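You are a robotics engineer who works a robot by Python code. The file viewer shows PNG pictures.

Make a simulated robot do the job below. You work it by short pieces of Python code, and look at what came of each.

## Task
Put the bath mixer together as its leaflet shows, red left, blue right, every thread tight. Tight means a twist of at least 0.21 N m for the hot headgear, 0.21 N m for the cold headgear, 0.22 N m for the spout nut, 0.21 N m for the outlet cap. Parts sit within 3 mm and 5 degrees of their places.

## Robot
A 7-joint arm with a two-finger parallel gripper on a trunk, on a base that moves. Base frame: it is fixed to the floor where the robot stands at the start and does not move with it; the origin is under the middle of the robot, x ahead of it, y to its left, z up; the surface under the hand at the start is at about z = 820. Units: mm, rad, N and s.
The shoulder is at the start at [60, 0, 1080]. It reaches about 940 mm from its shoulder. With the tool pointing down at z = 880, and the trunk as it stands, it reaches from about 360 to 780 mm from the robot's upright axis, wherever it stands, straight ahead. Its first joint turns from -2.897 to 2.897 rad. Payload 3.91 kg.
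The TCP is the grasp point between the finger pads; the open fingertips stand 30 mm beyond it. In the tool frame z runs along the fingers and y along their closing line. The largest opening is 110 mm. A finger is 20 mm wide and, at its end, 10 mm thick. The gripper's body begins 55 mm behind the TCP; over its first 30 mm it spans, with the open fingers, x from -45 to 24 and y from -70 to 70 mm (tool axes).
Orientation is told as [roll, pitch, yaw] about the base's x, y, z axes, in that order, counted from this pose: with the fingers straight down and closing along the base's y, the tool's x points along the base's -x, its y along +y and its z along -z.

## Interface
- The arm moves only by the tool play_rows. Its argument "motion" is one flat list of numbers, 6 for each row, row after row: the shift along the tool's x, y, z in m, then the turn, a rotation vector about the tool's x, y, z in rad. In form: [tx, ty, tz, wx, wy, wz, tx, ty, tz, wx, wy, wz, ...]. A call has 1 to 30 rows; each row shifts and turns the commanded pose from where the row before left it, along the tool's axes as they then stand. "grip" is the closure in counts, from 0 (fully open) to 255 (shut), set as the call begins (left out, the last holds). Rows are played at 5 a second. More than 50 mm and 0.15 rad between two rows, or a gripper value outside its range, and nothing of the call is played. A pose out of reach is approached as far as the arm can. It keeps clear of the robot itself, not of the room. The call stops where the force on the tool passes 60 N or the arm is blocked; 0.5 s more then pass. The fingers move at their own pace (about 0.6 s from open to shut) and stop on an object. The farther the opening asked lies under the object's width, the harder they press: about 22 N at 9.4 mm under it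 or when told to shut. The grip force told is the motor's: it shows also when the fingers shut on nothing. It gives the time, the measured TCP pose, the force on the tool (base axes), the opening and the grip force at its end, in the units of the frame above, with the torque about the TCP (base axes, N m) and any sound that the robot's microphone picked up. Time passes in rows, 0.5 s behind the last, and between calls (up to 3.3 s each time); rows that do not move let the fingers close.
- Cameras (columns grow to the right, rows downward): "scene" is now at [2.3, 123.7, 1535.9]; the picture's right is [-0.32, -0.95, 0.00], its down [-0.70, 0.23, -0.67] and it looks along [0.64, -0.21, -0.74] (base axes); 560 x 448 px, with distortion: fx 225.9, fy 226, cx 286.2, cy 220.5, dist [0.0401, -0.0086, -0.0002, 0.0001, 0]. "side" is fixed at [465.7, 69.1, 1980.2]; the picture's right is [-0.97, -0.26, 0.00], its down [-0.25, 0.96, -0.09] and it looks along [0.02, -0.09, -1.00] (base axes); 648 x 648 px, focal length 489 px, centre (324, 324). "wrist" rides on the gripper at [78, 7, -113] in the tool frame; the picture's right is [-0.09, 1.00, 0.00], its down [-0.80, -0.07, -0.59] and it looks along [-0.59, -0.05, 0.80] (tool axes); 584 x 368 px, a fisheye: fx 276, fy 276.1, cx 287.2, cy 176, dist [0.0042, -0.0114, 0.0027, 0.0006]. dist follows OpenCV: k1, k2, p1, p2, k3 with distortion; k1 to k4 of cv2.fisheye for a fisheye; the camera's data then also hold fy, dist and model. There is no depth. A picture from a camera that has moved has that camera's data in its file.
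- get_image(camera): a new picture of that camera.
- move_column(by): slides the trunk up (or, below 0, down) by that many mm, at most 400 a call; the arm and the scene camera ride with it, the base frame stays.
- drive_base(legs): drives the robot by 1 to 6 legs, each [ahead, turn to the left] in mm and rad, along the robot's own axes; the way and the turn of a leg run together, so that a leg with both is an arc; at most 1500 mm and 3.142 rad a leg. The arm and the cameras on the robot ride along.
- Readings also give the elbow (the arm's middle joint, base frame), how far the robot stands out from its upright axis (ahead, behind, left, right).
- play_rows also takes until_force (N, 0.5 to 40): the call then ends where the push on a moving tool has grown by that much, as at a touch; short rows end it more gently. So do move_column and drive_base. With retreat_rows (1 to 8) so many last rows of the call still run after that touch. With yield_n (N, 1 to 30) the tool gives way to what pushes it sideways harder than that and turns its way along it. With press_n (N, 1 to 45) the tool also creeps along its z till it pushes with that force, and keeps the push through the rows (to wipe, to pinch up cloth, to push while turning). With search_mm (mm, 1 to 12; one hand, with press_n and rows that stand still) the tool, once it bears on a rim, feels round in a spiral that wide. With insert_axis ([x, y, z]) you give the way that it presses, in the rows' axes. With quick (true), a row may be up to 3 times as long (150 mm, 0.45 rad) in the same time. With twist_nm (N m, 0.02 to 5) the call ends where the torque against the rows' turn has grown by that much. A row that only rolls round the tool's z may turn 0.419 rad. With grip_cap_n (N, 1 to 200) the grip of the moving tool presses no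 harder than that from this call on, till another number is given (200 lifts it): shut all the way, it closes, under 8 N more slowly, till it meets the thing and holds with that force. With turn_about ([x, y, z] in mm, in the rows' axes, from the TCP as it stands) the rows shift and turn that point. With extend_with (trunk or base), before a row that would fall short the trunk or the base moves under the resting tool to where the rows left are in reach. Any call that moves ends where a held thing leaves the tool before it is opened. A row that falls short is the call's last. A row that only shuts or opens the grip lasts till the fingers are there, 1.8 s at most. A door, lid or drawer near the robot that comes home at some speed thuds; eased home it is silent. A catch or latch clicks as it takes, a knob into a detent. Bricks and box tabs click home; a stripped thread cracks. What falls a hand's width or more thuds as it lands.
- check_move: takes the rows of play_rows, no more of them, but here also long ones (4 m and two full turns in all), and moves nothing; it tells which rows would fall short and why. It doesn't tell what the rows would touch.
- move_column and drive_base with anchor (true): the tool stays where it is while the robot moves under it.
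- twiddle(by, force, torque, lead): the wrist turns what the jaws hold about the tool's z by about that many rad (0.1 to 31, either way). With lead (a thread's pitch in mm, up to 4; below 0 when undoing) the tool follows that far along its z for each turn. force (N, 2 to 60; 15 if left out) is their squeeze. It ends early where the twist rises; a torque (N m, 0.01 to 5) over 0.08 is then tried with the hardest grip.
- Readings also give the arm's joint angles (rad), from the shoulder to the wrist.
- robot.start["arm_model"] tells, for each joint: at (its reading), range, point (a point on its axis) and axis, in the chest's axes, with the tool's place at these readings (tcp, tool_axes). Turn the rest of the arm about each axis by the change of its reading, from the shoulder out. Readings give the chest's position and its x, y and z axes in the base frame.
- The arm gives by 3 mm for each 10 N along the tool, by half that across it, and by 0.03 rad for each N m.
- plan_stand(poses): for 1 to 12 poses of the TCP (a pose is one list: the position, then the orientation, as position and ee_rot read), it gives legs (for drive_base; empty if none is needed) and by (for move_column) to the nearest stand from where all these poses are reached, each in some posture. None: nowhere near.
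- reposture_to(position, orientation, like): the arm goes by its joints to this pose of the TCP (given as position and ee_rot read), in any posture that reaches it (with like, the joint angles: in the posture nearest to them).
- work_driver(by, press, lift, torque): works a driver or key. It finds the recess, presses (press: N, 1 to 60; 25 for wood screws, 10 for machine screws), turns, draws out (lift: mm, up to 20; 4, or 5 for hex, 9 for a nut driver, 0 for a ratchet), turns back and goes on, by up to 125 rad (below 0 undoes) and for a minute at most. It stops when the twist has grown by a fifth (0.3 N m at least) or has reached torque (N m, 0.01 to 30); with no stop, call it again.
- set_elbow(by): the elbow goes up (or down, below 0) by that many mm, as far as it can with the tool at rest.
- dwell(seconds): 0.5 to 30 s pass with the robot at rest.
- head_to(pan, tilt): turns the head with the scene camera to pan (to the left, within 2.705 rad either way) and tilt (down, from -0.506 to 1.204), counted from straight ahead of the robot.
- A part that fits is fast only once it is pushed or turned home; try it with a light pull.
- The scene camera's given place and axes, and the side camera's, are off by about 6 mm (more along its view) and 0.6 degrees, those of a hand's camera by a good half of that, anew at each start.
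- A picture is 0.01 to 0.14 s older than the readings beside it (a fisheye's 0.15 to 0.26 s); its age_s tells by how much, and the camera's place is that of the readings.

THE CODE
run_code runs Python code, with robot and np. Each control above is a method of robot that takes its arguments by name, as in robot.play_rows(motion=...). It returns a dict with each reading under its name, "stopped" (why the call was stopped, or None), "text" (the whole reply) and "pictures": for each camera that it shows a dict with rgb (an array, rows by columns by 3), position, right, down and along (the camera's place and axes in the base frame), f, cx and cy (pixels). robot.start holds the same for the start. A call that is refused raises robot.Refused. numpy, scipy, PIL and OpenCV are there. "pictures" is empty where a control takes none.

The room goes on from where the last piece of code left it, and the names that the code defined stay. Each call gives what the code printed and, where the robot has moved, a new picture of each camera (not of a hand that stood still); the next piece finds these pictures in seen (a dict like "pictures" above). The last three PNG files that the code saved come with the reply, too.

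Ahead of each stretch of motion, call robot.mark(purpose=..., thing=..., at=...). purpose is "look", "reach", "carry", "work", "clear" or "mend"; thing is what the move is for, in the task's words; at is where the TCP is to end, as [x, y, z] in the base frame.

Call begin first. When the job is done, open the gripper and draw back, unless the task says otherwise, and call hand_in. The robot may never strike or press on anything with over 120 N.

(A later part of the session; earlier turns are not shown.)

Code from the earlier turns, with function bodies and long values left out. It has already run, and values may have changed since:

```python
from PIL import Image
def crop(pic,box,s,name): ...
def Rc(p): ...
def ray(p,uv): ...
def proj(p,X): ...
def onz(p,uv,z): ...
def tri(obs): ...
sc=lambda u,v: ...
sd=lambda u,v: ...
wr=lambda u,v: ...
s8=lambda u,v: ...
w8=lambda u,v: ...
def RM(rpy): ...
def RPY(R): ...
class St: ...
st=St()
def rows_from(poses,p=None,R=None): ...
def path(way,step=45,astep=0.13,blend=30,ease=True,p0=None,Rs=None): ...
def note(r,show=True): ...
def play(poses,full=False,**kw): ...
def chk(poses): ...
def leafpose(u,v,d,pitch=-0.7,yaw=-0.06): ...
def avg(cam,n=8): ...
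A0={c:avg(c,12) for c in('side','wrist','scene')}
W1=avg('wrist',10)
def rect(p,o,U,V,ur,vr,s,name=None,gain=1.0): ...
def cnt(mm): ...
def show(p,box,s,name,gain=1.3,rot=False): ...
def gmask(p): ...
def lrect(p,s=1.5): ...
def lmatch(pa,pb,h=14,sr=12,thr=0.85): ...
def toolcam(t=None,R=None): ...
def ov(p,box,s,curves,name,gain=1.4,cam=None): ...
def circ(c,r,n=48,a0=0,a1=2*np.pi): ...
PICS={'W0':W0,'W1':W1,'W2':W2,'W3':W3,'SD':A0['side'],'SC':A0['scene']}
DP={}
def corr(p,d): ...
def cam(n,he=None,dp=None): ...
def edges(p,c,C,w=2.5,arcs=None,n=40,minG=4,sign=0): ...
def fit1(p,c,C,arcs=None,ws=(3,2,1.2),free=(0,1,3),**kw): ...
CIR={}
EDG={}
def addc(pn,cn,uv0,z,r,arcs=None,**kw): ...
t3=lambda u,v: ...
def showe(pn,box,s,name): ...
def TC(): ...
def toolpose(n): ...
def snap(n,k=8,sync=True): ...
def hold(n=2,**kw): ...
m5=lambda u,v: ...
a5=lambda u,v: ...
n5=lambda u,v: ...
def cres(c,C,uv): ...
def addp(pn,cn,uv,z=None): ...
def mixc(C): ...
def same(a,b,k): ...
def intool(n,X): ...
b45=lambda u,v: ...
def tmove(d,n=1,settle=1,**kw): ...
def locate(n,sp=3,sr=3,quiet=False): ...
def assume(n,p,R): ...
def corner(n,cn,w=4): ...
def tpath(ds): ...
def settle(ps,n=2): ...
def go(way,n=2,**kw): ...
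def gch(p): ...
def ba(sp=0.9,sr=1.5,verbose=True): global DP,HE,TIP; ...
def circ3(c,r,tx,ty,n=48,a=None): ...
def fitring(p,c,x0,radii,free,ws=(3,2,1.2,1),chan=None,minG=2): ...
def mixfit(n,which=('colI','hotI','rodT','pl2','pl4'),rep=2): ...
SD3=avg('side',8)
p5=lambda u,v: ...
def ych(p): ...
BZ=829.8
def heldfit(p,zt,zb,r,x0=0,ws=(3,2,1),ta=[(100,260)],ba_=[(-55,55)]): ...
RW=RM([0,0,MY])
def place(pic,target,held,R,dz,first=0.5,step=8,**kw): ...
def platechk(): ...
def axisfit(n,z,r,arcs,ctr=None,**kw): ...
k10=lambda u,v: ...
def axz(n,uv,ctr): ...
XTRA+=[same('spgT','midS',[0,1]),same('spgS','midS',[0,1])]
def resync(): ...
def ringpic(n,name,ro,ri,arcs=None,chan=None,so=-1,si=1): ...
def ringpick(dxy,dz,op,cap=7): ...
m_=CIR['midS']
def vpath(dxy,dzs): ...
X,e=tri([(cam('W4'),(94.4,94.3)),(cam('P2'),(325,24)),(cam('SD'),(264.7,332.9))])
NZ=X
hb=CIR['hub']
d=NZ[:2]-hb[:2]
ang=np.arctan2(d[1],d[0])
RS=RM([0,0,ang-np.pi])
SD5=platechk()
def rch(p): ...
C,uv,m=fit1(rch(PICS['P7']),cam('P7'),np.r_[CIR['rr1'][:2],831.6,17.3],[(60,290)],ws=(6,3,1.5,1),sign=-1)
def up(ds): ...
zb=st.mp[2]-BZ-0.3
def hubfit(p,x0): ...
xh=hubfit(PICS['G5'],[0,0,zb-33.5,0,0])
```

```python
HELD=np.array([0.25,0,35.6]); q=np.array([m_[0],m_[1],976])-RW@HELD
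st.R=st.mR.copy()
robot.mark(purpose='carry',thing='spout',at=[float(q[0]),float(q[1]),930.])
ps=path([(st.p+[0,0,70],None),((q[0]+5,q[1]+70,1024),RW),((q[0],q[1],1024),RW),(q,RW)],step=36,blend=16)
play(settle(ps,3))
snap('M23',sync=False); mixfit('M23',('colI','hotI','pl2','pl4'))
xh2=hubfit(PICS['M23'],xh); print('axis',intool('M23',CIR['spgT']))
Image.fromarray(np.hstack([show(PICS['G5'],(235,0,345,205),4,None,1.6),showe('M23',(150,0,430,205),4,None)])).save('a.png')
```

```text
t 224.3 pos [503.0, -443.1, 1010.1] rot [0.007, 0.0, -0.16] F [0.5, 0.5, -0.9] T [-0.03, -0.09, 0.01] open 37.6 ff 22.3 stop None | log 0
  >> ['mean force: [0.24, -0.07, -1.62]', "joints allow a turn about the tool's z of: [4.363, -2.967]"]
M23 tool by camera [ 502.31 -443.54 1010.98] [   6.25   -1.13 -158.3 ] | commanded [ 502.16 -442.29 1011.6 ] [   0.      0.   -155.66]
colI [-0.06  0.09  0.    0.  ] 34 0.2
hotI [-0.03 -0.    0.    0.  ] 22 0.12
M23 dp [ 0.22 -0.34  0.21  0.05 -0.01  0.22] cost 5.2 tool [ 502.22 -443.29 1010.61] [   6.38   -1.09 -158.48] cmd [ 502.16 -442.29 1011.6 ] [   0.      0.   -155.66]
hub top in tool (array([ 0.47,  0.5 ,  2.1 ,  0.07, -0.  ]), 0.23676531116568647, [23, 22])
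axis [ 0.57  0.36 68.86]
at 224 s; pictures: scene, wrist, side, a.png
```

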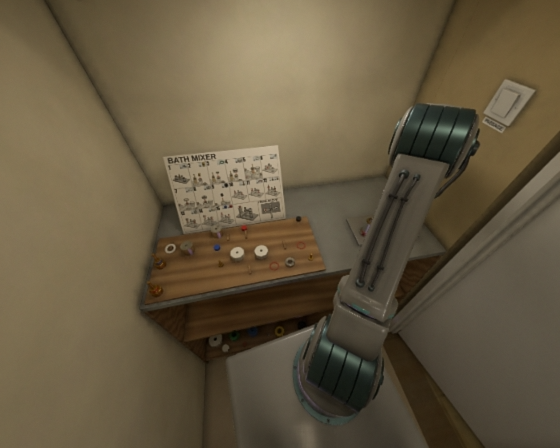

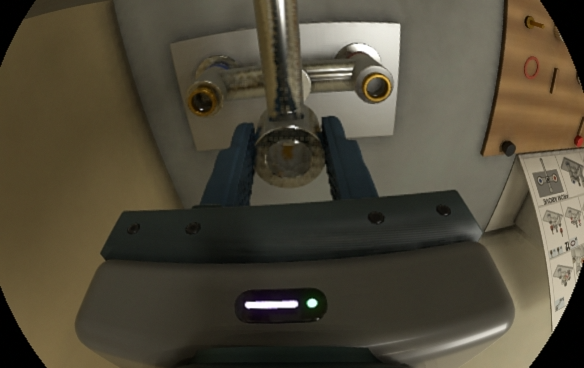

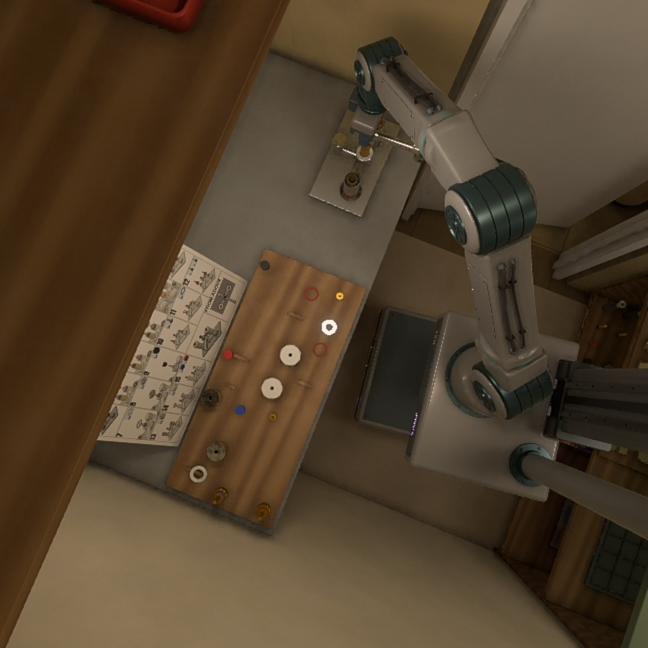

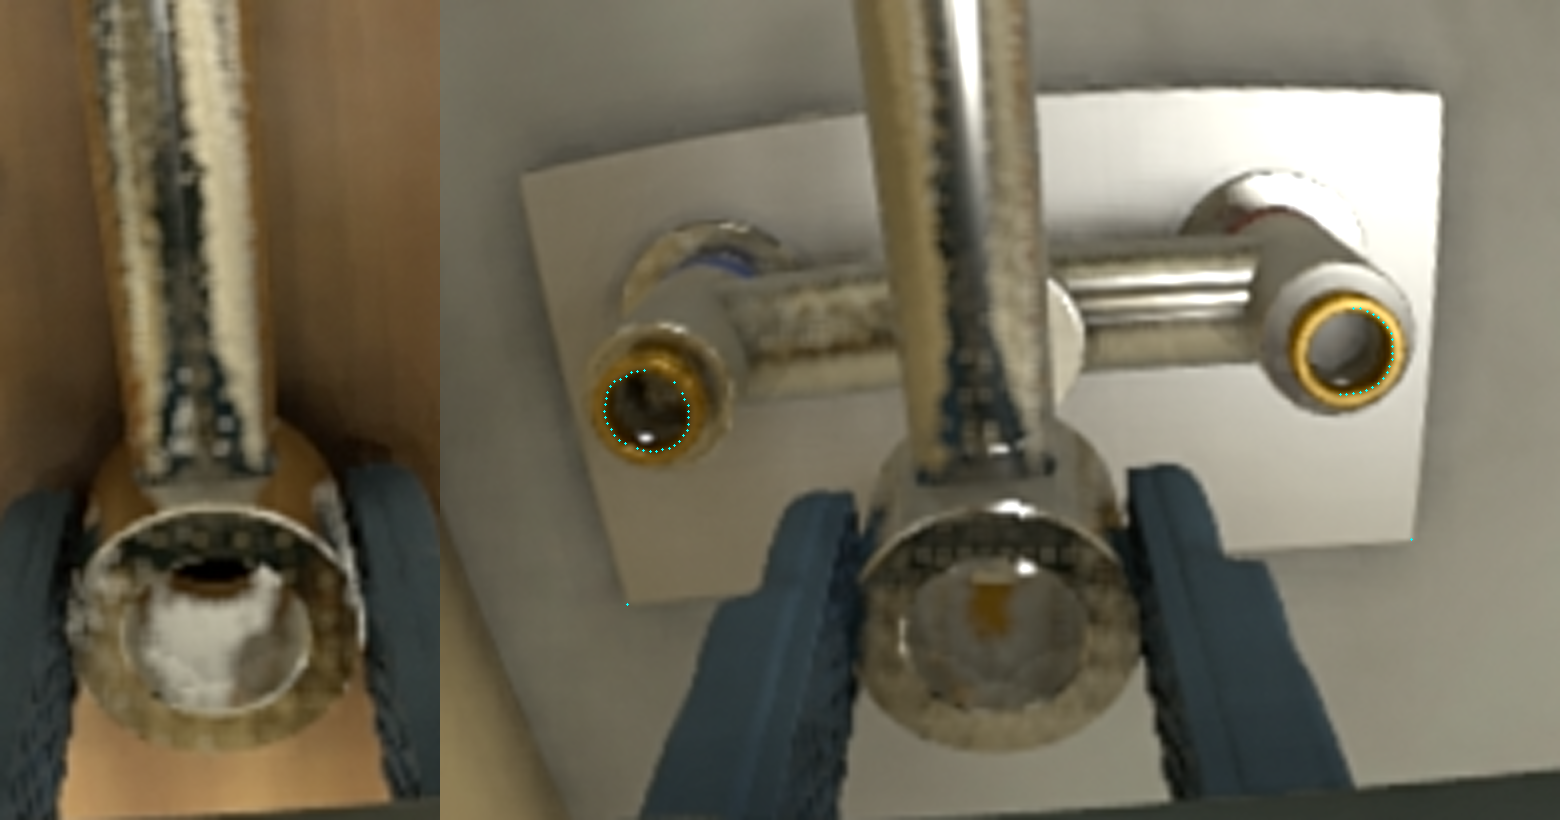

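```python
HELD=np.array([0.3,0,35.6])
place('M23',np.r_[CIR['midS'][:2],930],HELD,RW,3,first=0.4,step=18)
snap('M24',sync=False); mixfit('M24',('colI','hotI','pl2','pl4')); a=intool('M24',np.r_[CIR['midS'][:2],930]); print('axis',a)
```

```text
t 225.6 pos [502.0, -442.1, 968.5] rot [-0.003, -0.002, -0.152] F [-0.2, 0.2, -1.3] T [-0.01, -0.08, 0.01] open 37.6 ff 22.0 stop None | log 0
  >> ['mean force: [-0.01, -0.19, -1.93]', "joints allow a turn about the tool's z of: [4.363, -2.967]"]
M24 tool by camera [ 502.04 -442.31  968.42] [  -0.27   -1.12 -151.22] | commanded [ 502.14 -442.47  968.6 ] [   0.      0.   -155.66]
colI [-0.    0.04  0.    0.  ] 36 0.18
hotI [ 0.01 -0.02  0.    0.  ] 22 0.12
M24 dp [ 0.64  0.32  0.05 -0.25  0.13 -0.64] cost 8.0 tool [ 502.49 -441.76  968.59] [  -0.57   -1.34 -150.63] cmd [ 502.14 -442.47  968.6 ] [   0.      0.   -155.66]
axis [ 0.59 -0.73 38.59]
at 226 s; pictures: scene, wrist, side
```

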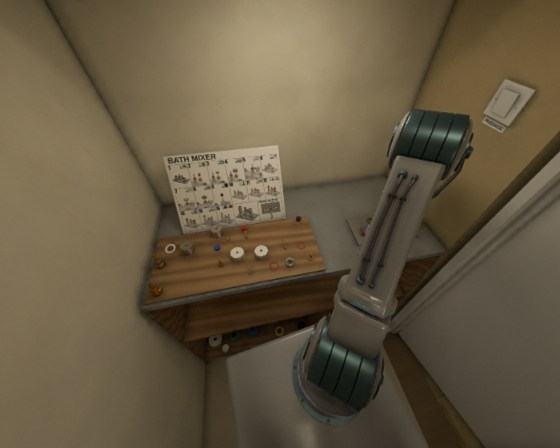

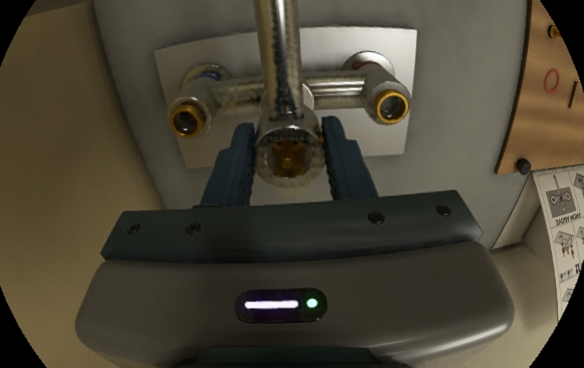

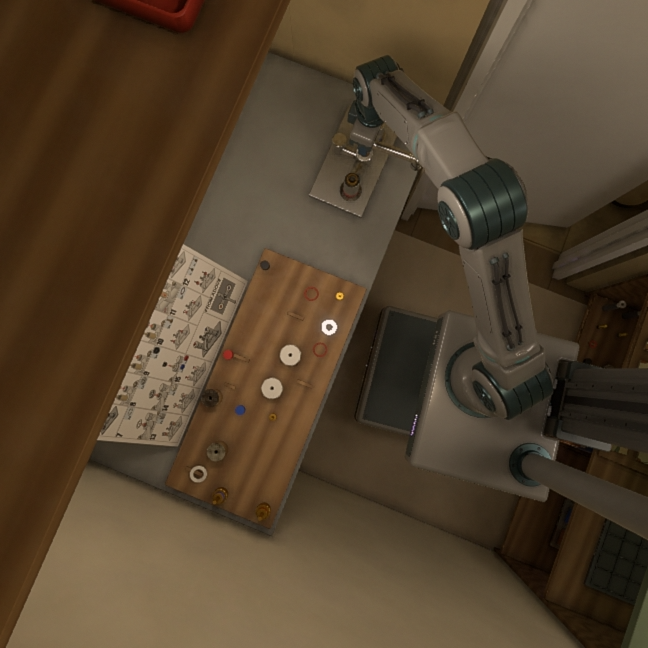

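```python
st.p,st.R=toolpose('M24')
play(vpath((0.2,-0.55),[1,2,3,5,5,5,5,5,3,2,2,2,2,2]),until_force=7)
snap('M25',sync=False); mixfit('M25',('colI','hotI','pl2','pl4')); print('axis',intool('M25',CIR['midS']))
show(PICS['M25'],(200,0,380,205),4,'a.png',1.6);
```

```text
t 229.1 pos [501.9, -441.8, 929.5] rot [-0.003, -0.004, -0.152] F [0.0, -0.9, 0.6] T [0.03, -0.1, 0.0] open 37.6 ff 22.2 stop stopped in row 14: the force on the tool changed by as much as was asked; the commanded pose now lies on the row's line, as far along as the tool got | log 0
  >> ["joints allow a turn about the tool's z of: [4.363, -2.967]", "stopped in row 14: the force on the tool changed by as much as was asked; the commanded pose now lies on the row's line, as far along as the tool got"]
M25 tool by camera [ 501.37 -443.01  929.33] [  -1.18   -2.44 -150.92] | commanded [ 501.9 -441.8  929.5] [  -3.   -4. -152.]
colI [0.03 0.01 0.   0.  ] 39 0.24
hotI [-0.02 -0.01  0.    0.  ] 22 0.23
M25 dp [ 0.31  0.57 -0.98 -0.2   0.5  -0.12] cost 13.1 tool [ 501.36 -442.61  930.47] [  -0.87   -2.66 -150.52] cmd [ 501.9 -441.8  929.5] [  -3.   -4. -152.]
axis [-0.35  0.3  37.38]
at 229 s; pictures: scene, wrist, side, a.png
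```

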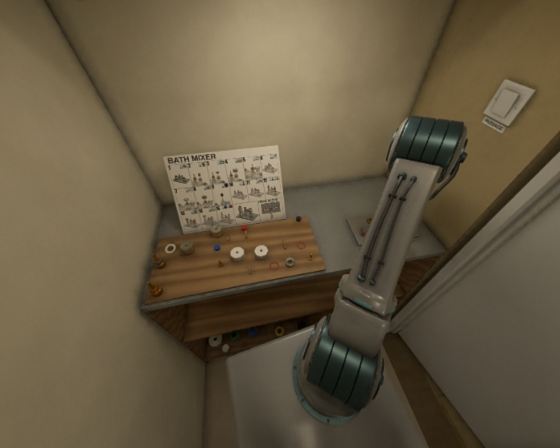

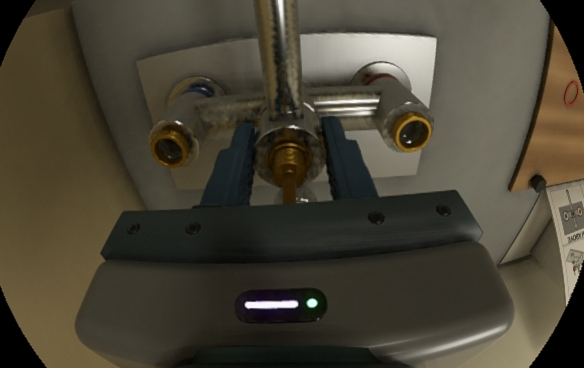

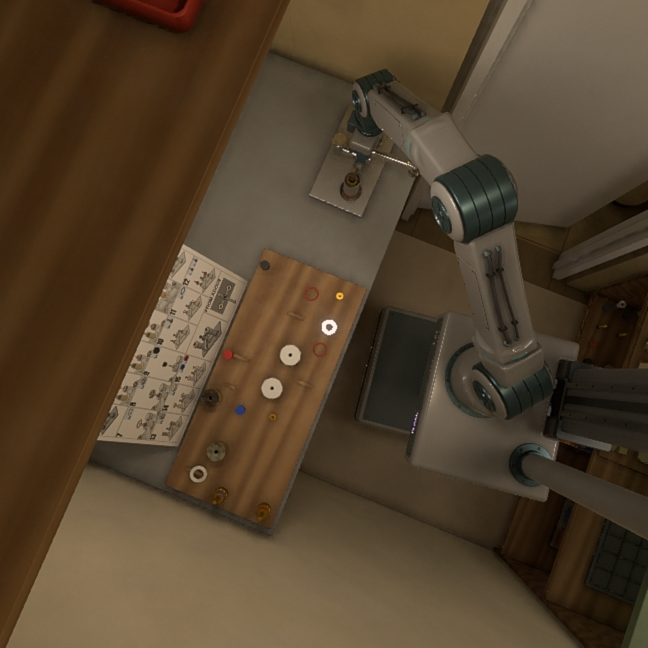

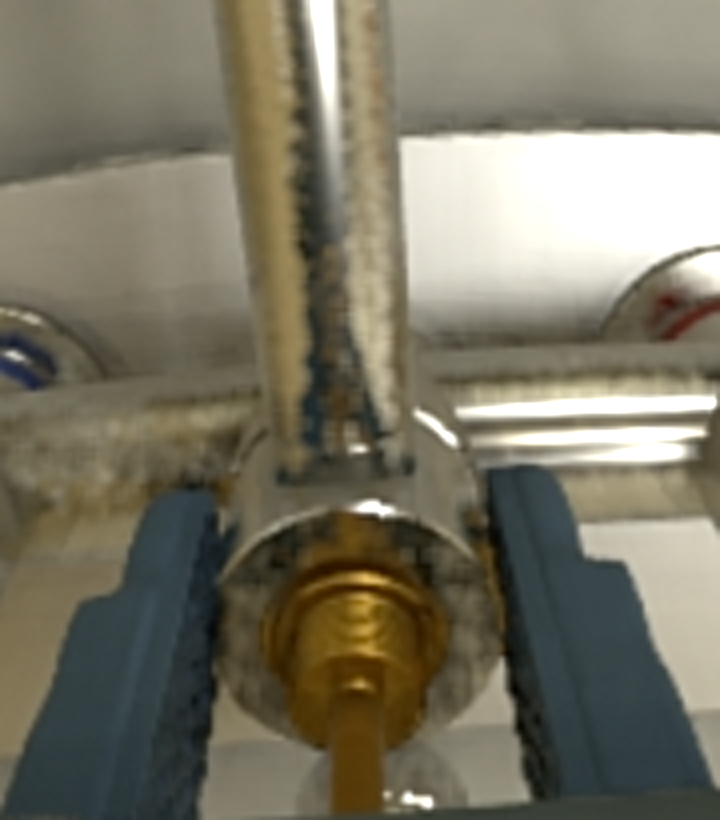

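```python
SD6=avg('side',12); PICS['SD6']=SD6; DP['SD6']=DP['SD']
x0=np.array([686,371,836,-0.4,0.0])
xa,m,_=fitring(PICS['W3'],cam('W3'),np.r_[onz(cam('W3'),t3(1581,247),837)[0],-0.4,0],[(18.7,-1,None,0),(11.4,1,None,0)],[0,1,3,4],ws=(2,1.5,1)); print(xa,m)
print(tri([(cam('W3'),proj(cam('W3'),xa[:3])[0]),(cam('SD'),(150+331/7,420+378/7))]))
for im in(A0['side'],SD3,SD6):
    print(fitring(im,cam('SD'),x0,[(18.7,-1,None,0),(11.4,1,None,0)],[0,1,3,4],ws=(1.5,1,1)))
Image.fromarray(np.hstack([show(A0['side'],(175,435,240,505),8,None,1.8),show(SD6,(175,435,240,505),8,None,1.8),ov(PICS['W3'],(495,50,560,120),8,[circ3(xa[:3],r,xa[3],xa[4]) for r in(18.7,11.4)],None,1.5,cam('W3'))])).save('a.png')
c=cam('SD'); print('stick end',onz(c,[(150+255/7,420+325/7)],835))
print(tri([(cam('W3'),t3(1550,327)),(cam('W2'),t3(1603,87))]))
```

```text
[687.62 369.16 837.    -0.31  -0.07] 0.3100623753206301
(array([687.23, 369.74, 836.54]), [0.6, 0.6])
(array([687.71, 369.53, 836.  ,  -0.31,  -0.07]), 0.12679863176336653, [40, 40])
(array([685.48, 368.89, 836.  ,  -0.04,  -0.22]), 0.12640065992172192, [40, 40])
(array([685.48, 368.89, 836.  ,  -0.04,  -0.21]), 0.1294148465866487, [40, 40])
stick end [[715.76 360.24 835.  ]]
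(array([718.86, 363.61, 831.44]), [0.3, 0.3])
at 229 s; pictures: a.png
```

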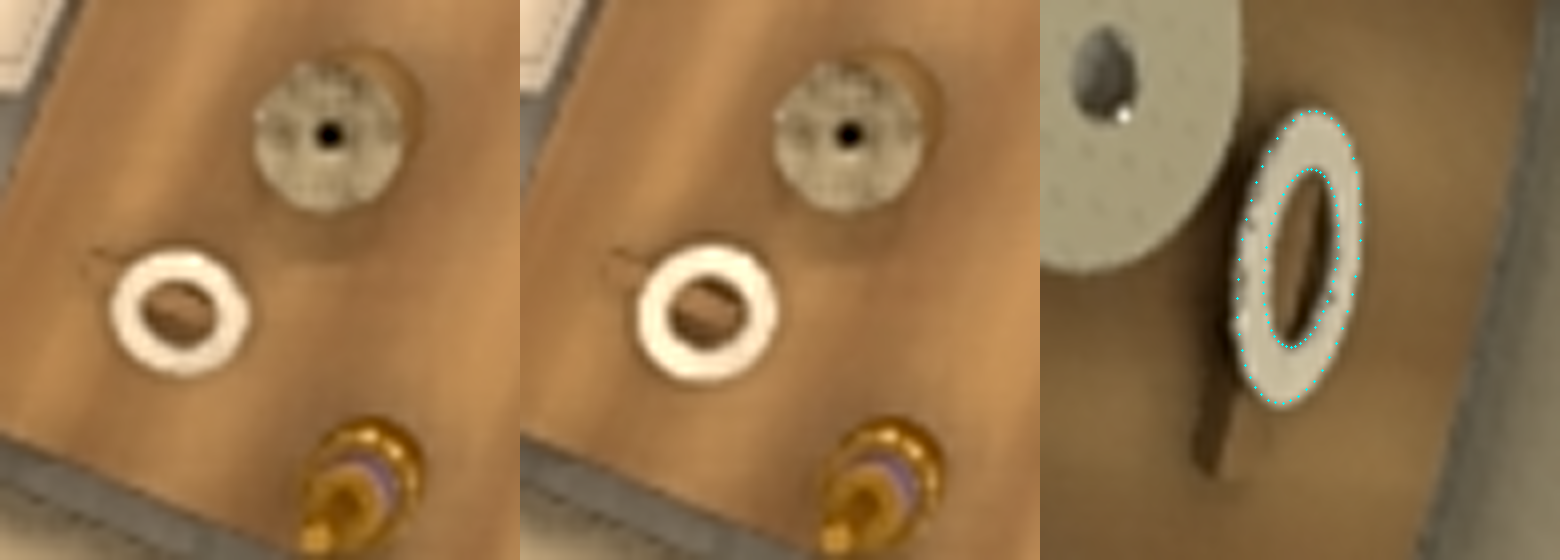

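```python
p=W1
Image.fromarray(np.hstack([show(p,(60,180,180,340),5,None,3),show(p,(420,170,540,330),5,None,3)])).save('a.png')
tc=TC()
print('rail corners at z=-55',onz(tc,[(119,208),(457,190),(100,246),(482,230)],-55))
for X in([24,0,-55],[24,0,-85],[12,0,-55]): print(X,proj(tc,X))
# wall from the back corner line and counter edge
for n,pts in(('W3',[t3(1680,125),t3(1655,260),t3(1622,400),t3(1585,500),t3(1545,580)]),):
    print(onz(cam(n),pts,820))
s=cam('SD')
show(A0['side'],(60,440,330,580),5,'b.png',1.8);
```

```text
rail corners at z=-55 [[ 23.56 -56.26 -55.  ]
 [ 21.92  56.29 -55.  ]
 [  2.05 -80.39 -55.  ]
 [ -1.24  77.56 -55.  ]]
[24, 0, -55] [[281.16 199.48]]
[24, 0, -85] [[278.62 292.48]]
[12, 0, -55] [[285.07 227.79]]
[[647.17 441.76 820.  ]
 [701.55 434.75 820.  ]
 [763.36 431.26 820.  ]
 [812.84 424.5  820.  ]
 [856.55 414.48 820.  ]]
at 229 s; pictures: a.png, b.png
```

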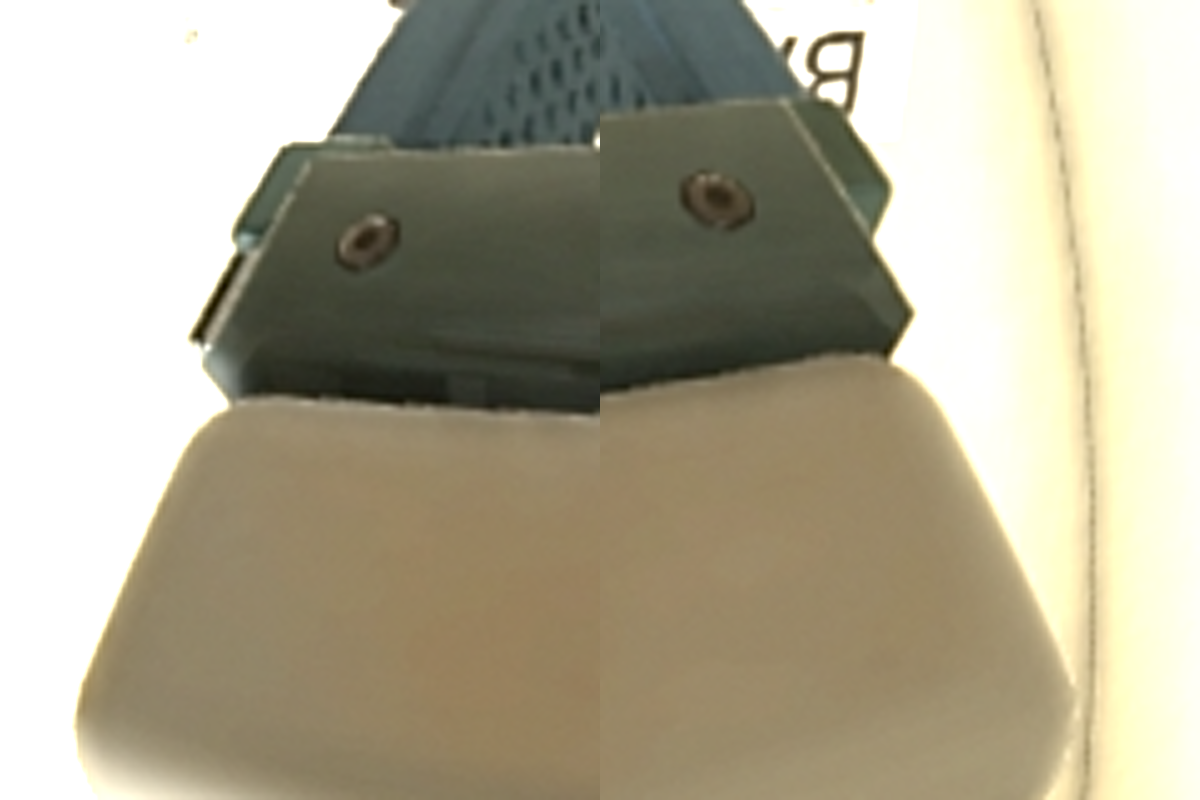

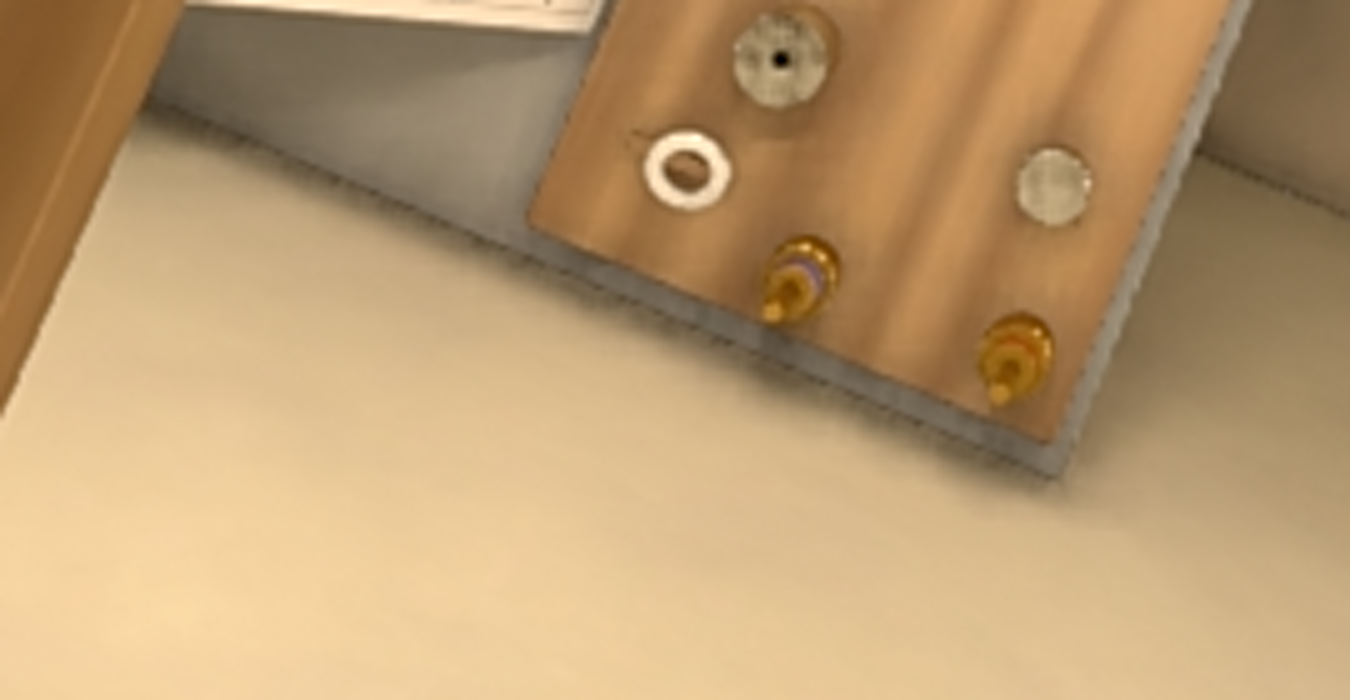

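```python
resync()
robot.mark(purpose='clear',thing='spout',at=[502,-442,1015])
play(up([0,10,25]),grip=cnt(48))
Q1=avg('wrist',4)
RL=RM([0,0,-0.113]); st.R=st.mR.copy()
robot.mark(purpose='reach',thing='white washer',at=[685.5,369,861])
ps=path([((st.p[0],st.p[1],1025),None),((640,250,965),RL),((683,362,925),RL),((685,365,893),RL)],step=48,blend=25)
print(len(ps)); play(settle(ps,3))
snap('P8',sync=False)
show(PICS['P8'],(130,0,490,200),4.5,'a.png',1.5); show(Q1,(200,0,380,205),3,'b.png',1.6);
```

```text
t 230.3 pos [502.4, -441.9, 964.1] rot [-0.001, 0.006, -0.152] F [-1.7, -0.4, 0.2] T [-0.01, 0.0, 0.04] open 47.4 ff 0.2 stop None | log 0
  >> ["joints allow a turn about the tool's z of: [4.363, -2.967]"]
20
t 235.2 pos [687.1, 363.6, 892.4] rot [-0.002, -0.001, -0.11] F [0.4, -0.5, 0.0] T [-0.02, -0.01, 0.0] open 47.4 ff 0.0 stop None | log 0
  >> ['mean force: [-0.02, 0.26, -0.31]', "joints allow a turn about the tool's z of: [2.618, -4.189]"]
P8 tool by camera [687.07 364.26 893.56] [  -0.83   -2.83 -108.37] | commanded [685. 365. 893.] [   0.    0. -113.]
at 235 s; pictures: scene, wrist, side, a.png, b.png
```

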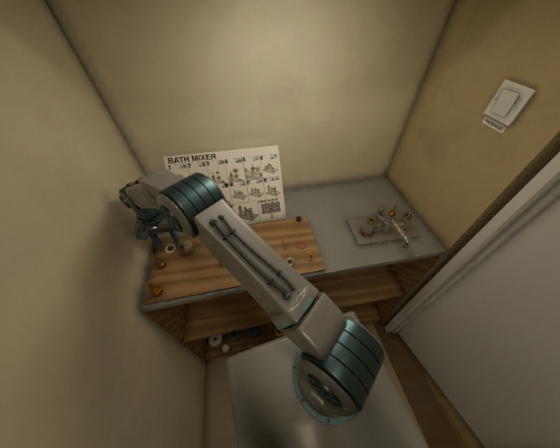

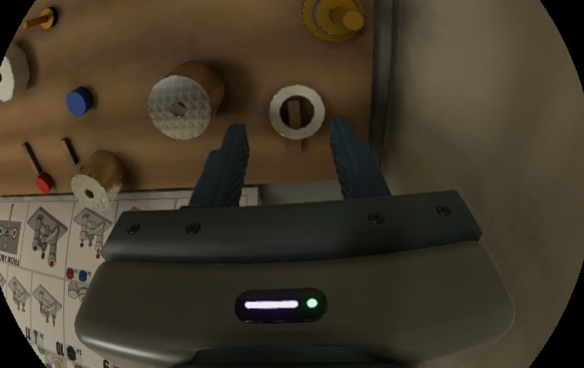

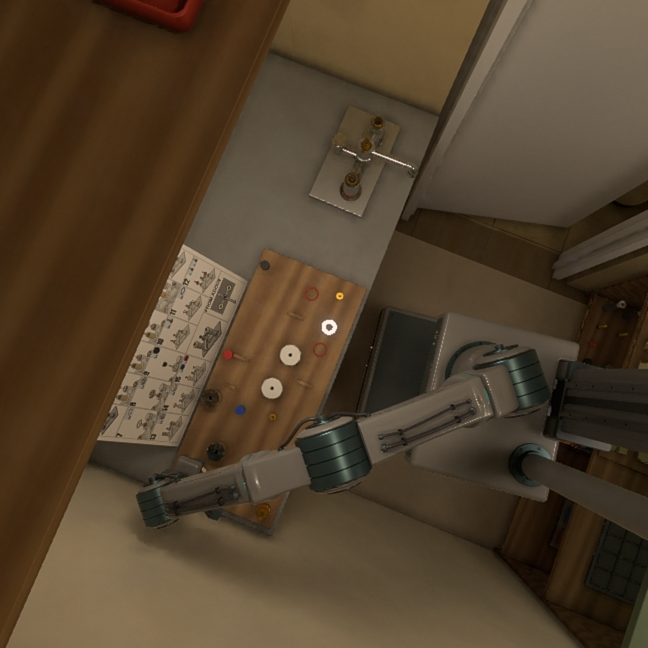

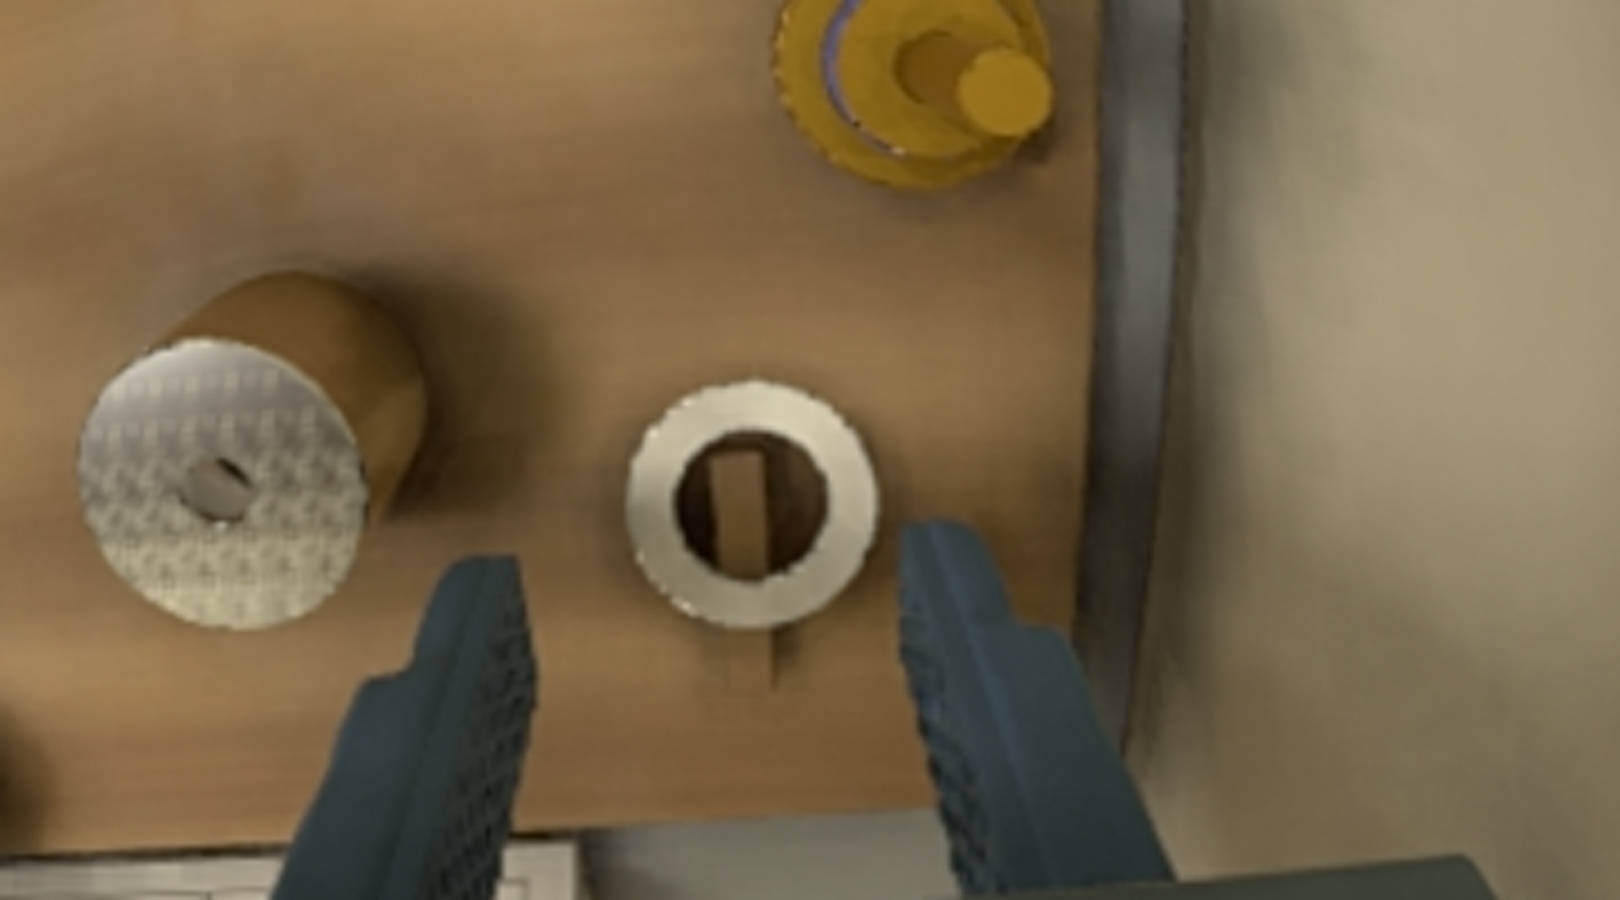

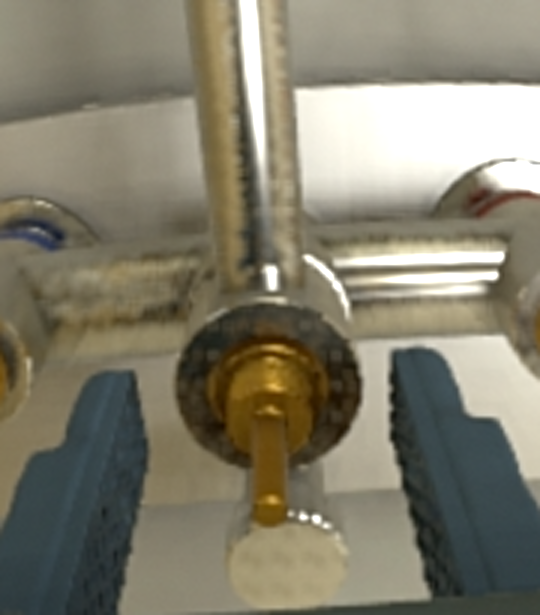

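```python
h45=lambda u,v:(130+(u+.5)/4.5-.5,(v+.5)/4.5-.5)
addc('P8','sh1',None,0,0,ws=(3,2,1)); addc('P8','sh2',None,0,0,[(0,200)],ws=(3,2,1)); addc('P8','blue',None,0,0,[(-170,30)],ws=(3,2,1)); addc('P8','red',None,0,0,[(-170,30)],ws=(3,2,1))
addc('P8','chT',h45(1005,92),900.3,4,ws=(2,1)); addc('P8','chS',h45(915,45),850,16.3,[(-100,20)],ws=(2,1))
addp('P8','chP',h45(1005,92),900.3); addp('SD','chP',(150+452/7-.5,420+576/7-.5)); addp('W0','chP',(430+646/8-.5,70+827/8-.5))
XTRA+=[same('chT','chP',[0,1,2]),same('chT','chS',[0,1]),same('chT','hhT',[2,3]),same('chS','hhS',[2,3]),same('sh1','sh2',[2,3]),same('red','blue',[2,3])]
ba(verbose=['P8','sh1','sh2','blue','red','chT','hhT'])
WR=[(18.7,-1,None,0),(11.35,1,None,0)]
xr,m,_=fitring(PICS['P8'],cam('P8'),np.r_[onz(cam('P8'),h45(752,503),835.6)[0],0,-0.2],WR,[0,1,3,4],ws=(2,1.5,1)); print(xr,m)
xr2,m,_=fitring(PICS['P8'],cam('P8'),xr,WR,[0,1,2,3,4],ws=(1.5,1)); print(xr2,m)
print(intool('P8',xr[:3]),toolpose('P8')[0])
print('counter edge',onz(cam('P8'),[h45(1187,60),h45(1172,400),h45(1128,740)],820))
```

```text
P8 sh1 [655.59 305.58 866.17  20.29] 37 0.29
P8 sh2 [702.07 190.9  864.75  20.26] 21 0.28
P8 blue [632.36 204.14 840.48  10.7 ] 23 0.13
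P8 red [694.39  89.58 842.02  10.67] 21 0.11
P8 chT [623.65 401.54 900.3    3.89] 39 0.31
P8 chS [621.77 401.84 850.    16.3 ] 4 9
HE [-0.22  4.42  0.12 -1.27 -1.49 -1.81] sd [0.18 0.26 0.38 1.   0.78 0.8 ] tip [ 9.6  29.95  0.93] cam in tool [  76.11    6.6  -114.41]
P8 [-0.85 -0.4   0.27  1.   -0.14  2.27]
blue [631.36 205.42 841.38  10.74] [0.48 0.48 0.49 0.06]
sh2 [699.52 193.1  866.46  20.34] [0.5  0.47 0.47 0.06]
sh1 [654.78 305.24 866.42  20.32] [0.55 0.56 0.47 0.05]
red [692.95  89.02 841.37  10.72] [0.46 0.43 0.49 0.06]
hhT [519.76 409.15 900.31   3.93] [0.65 0.72 0.39 0.05]
chT [623.2  400.85 900.31   3.9 ] [0.61 0.7  0.4  0.04]
bad [(('SD', 'sh2'), 4.2), (('SD', 'nut'), 4.9), (('M1', 'midS'), 4.7), (('M2', 'midS'), 4.0), (('M3', 'rodT'), 4.3), (('M4', 'rodT'), 4.6), (('P8', 'sh1'), 4.4), (('P8', 'sh2'), 5.0)]
[685.36 369.43 835.6   -0.06  -0.3 ] 0.22849000056853247
[685.23 369.45 835.94  -0.06  -0.29] 0.22434600333790264
[ 2.03  5.75 57.43] [686.63 363.47 893.03]
counter edge [[629.22 446.59 820.  ]
 [684.69 439.96 820.  ]
 [751.27 430.53 820.  ]]
at 235 s; pictures: none, as the robot has not moved
```

```python
st.p,st.R=toolpose('P8'); st.p[2]=892.7
RT=RM([0,-0.28,-0.113]); ctr=np.array([685.0,369.4,836.8])
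xr3,m,_=fitring(PICS['P8'],cam('P8'),np.r_[ctr,-0.06,-0.29],WR,[0,1,3,4],ws=(1.5,1)); ctr=xr3[:3]; print(xr3)
q=ctr-RT@np.array([0,0,37.])
go([(q,RT)],step=15,astep=0.09,n=2,grip=cnt(45))
snap('P9',sync=False)
x,m,_=fitring(PICS['P9'],TC(),[0,0,37,0,0],WR,[0,1,3,4],ws=(4,2,1.5,1)); print(x,m)
x2,m,_=fitring(PICS['P9'],TC(),x,WR,[0,1,2,3,4],ws=(1.5,1)); print(x2,m)
addc('P9','sh1',None,0,0,ws=(3,2,1)); addc('P9','blue',None,0,0,[(-170,30)],ws=(3,2,1)); addc('P9','chT',None,0,0,ws=(4,2,1))
locate('P9',0.8,1.5); print(intool('P9',ctr))
showe('P9',(130,0,490,215),4,'a.png');
```

```text
[684.89 369.53 836.8   -0.08  -0.25]
t 236.6 pos [675.0, 371.0, 871.9] rot [-0.001, -0.278, -0.119] F [-0.8, -1.1, 0.1] T [0.01, 0.03, 0.02] open 44.6 ff 0.0 stop None | log 0
  >> ['mean force: [-0.07, -0.15, -0.3]', "joints allow a turn about the tool's z of: [2.793, -4.363]"]
P9 tool by camera [673.83 372.93 873.53] [  -0.68 -276.44 -116.95] | commanded [674.73 370.68 872.36] [  -0. -280. -113.]
[-1.22 -0.56 37.    0.06  0.03] 0.15213141094879826
[-0.9  -0.53 36.33  0.06  0.04] 0.17938293810060685
P9 sh1 [657.26 304.35 866.42  20.55] 37 0.23
P9 blue [633.11 203.1  841.38  10.95] 23 0.11
P9 chT [624.87 401.46 900.31   3.98] 8 0.43
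P9 dp [-0.66 -1.15  0.33  2.63  0.01  2.26] cost 22.7 tool [673.05 372.46 872.13] [   1.41 -273.94 -118.84] cmd [674.73 370.68 872.36] [  -0. -280. -113.]
[-2.1  -1.56 37.29]
at 237 s; pictures: scene, wrist, side, a.png
```

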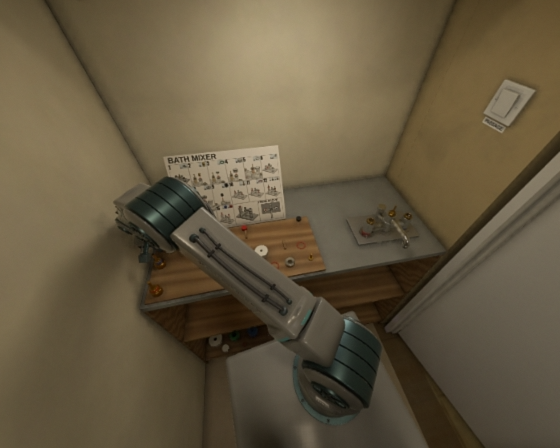

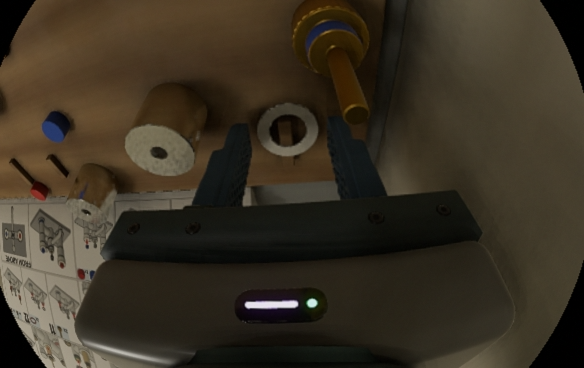

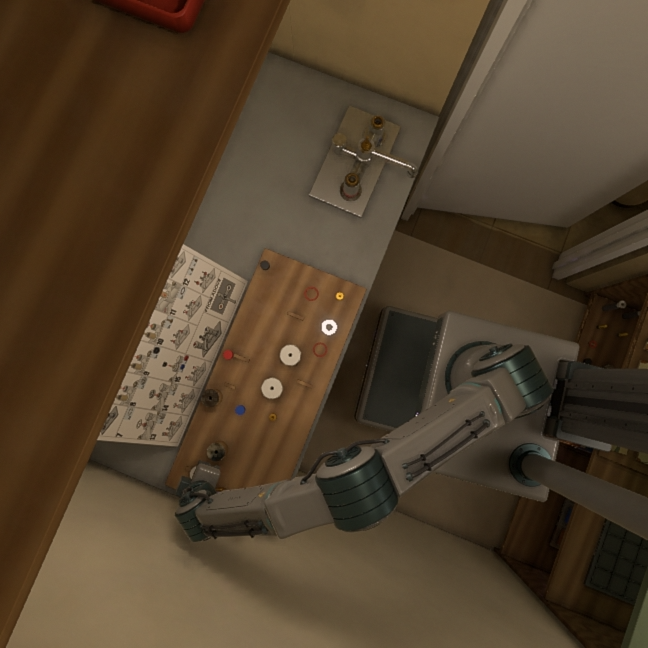

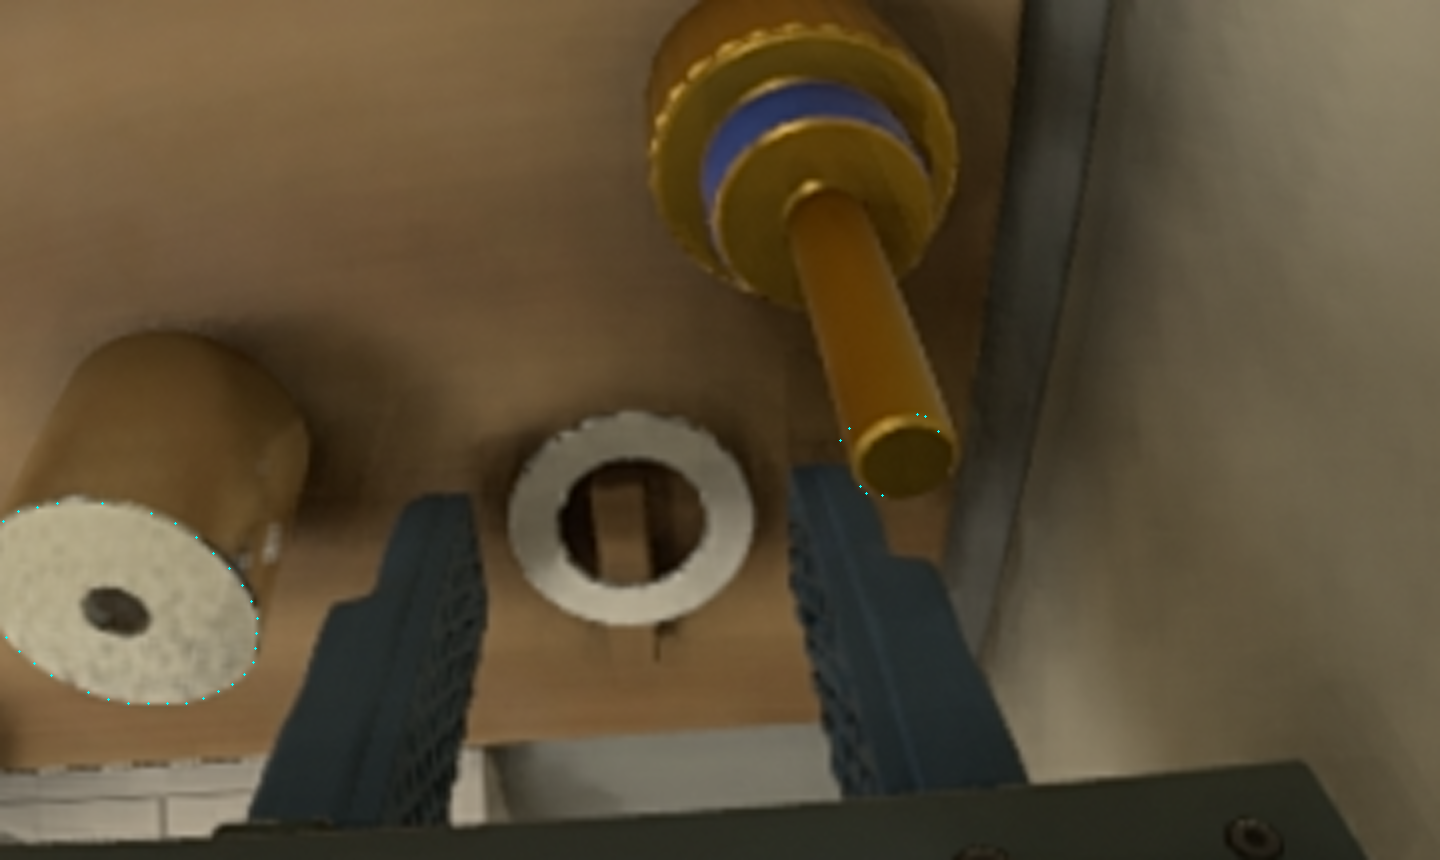

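```python
for k in [k for k in EDG if k[0]=='P9']: EDG.pop(k)
resync()
play(tpath([[-0.8,-0.5,4],[0,0,3.5],[0,0,2]]+[[0,0,1.7]]*3),until_force=3)
play(tpath([[0,0,0]]*4),grip=255,grip_cap_n=7)
snap('G6',sync=False); x,m,_=fitring(PICS['G6'],TC(),[0,0,26,0.05,0],WR,[0,1,3,4],ws=(5,3,1.5,1)); print(x,m)
x2,m,_=fitring(PICS['G6'],TC(),x,WR,[0,1,2,3,4],ws=(1.5,1)); print(x2,m)
show(PICS['G6'],(235,85,375,190),6,'a.png',1.7);
```

```text
t 238.3 pos [677.3, 370.9, 860.4] rot [-0.001, -0.276, -0.119] F [0.3, -0.1, 0.3] T [-0.01, 0.03, -0.03] open 44.6 ff 0.0 stop stopped in row 6: the force on the tool changed by as much as was asked; the commanded pose now lies on the row's line, as far along as the tool got | log 0
  >> ["joints allow a turn about the tool's z of: [2.793, -4.363]", "stopped in row 6: the force on the tool changed by as much as was asked; the commanded pose now lies on the row's line, as far along as the tool got"]
t 239.9 pos [677.3, 369.7, 861.6] rot [-0.001, -0.276, -0.119] F [0.4, -0.2, 1.2] T [0.02, 0.01, 0.0] open 36.5 ff 6.9 stop None | log 0
  >> ['mean force: [0.05, -0.02, 0.6]', "joints allow a turn about the tool's z of: [2.793, -4.363]"]
G6 tool by camera [677.58 368.74 861.73] [  -0.49 -277.4  -118.82] | commanded [677.3 370.9 860.4] [  -1. -276. -119.]
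[ 0.17 -0.03 26.    0.04  0.04] 0.23448953555528623
[-0.13 -0.06 26.59  0.04  0.03] 0.22245742044226682
at 240 s; pictures: scene, wrist, side, a.png
```

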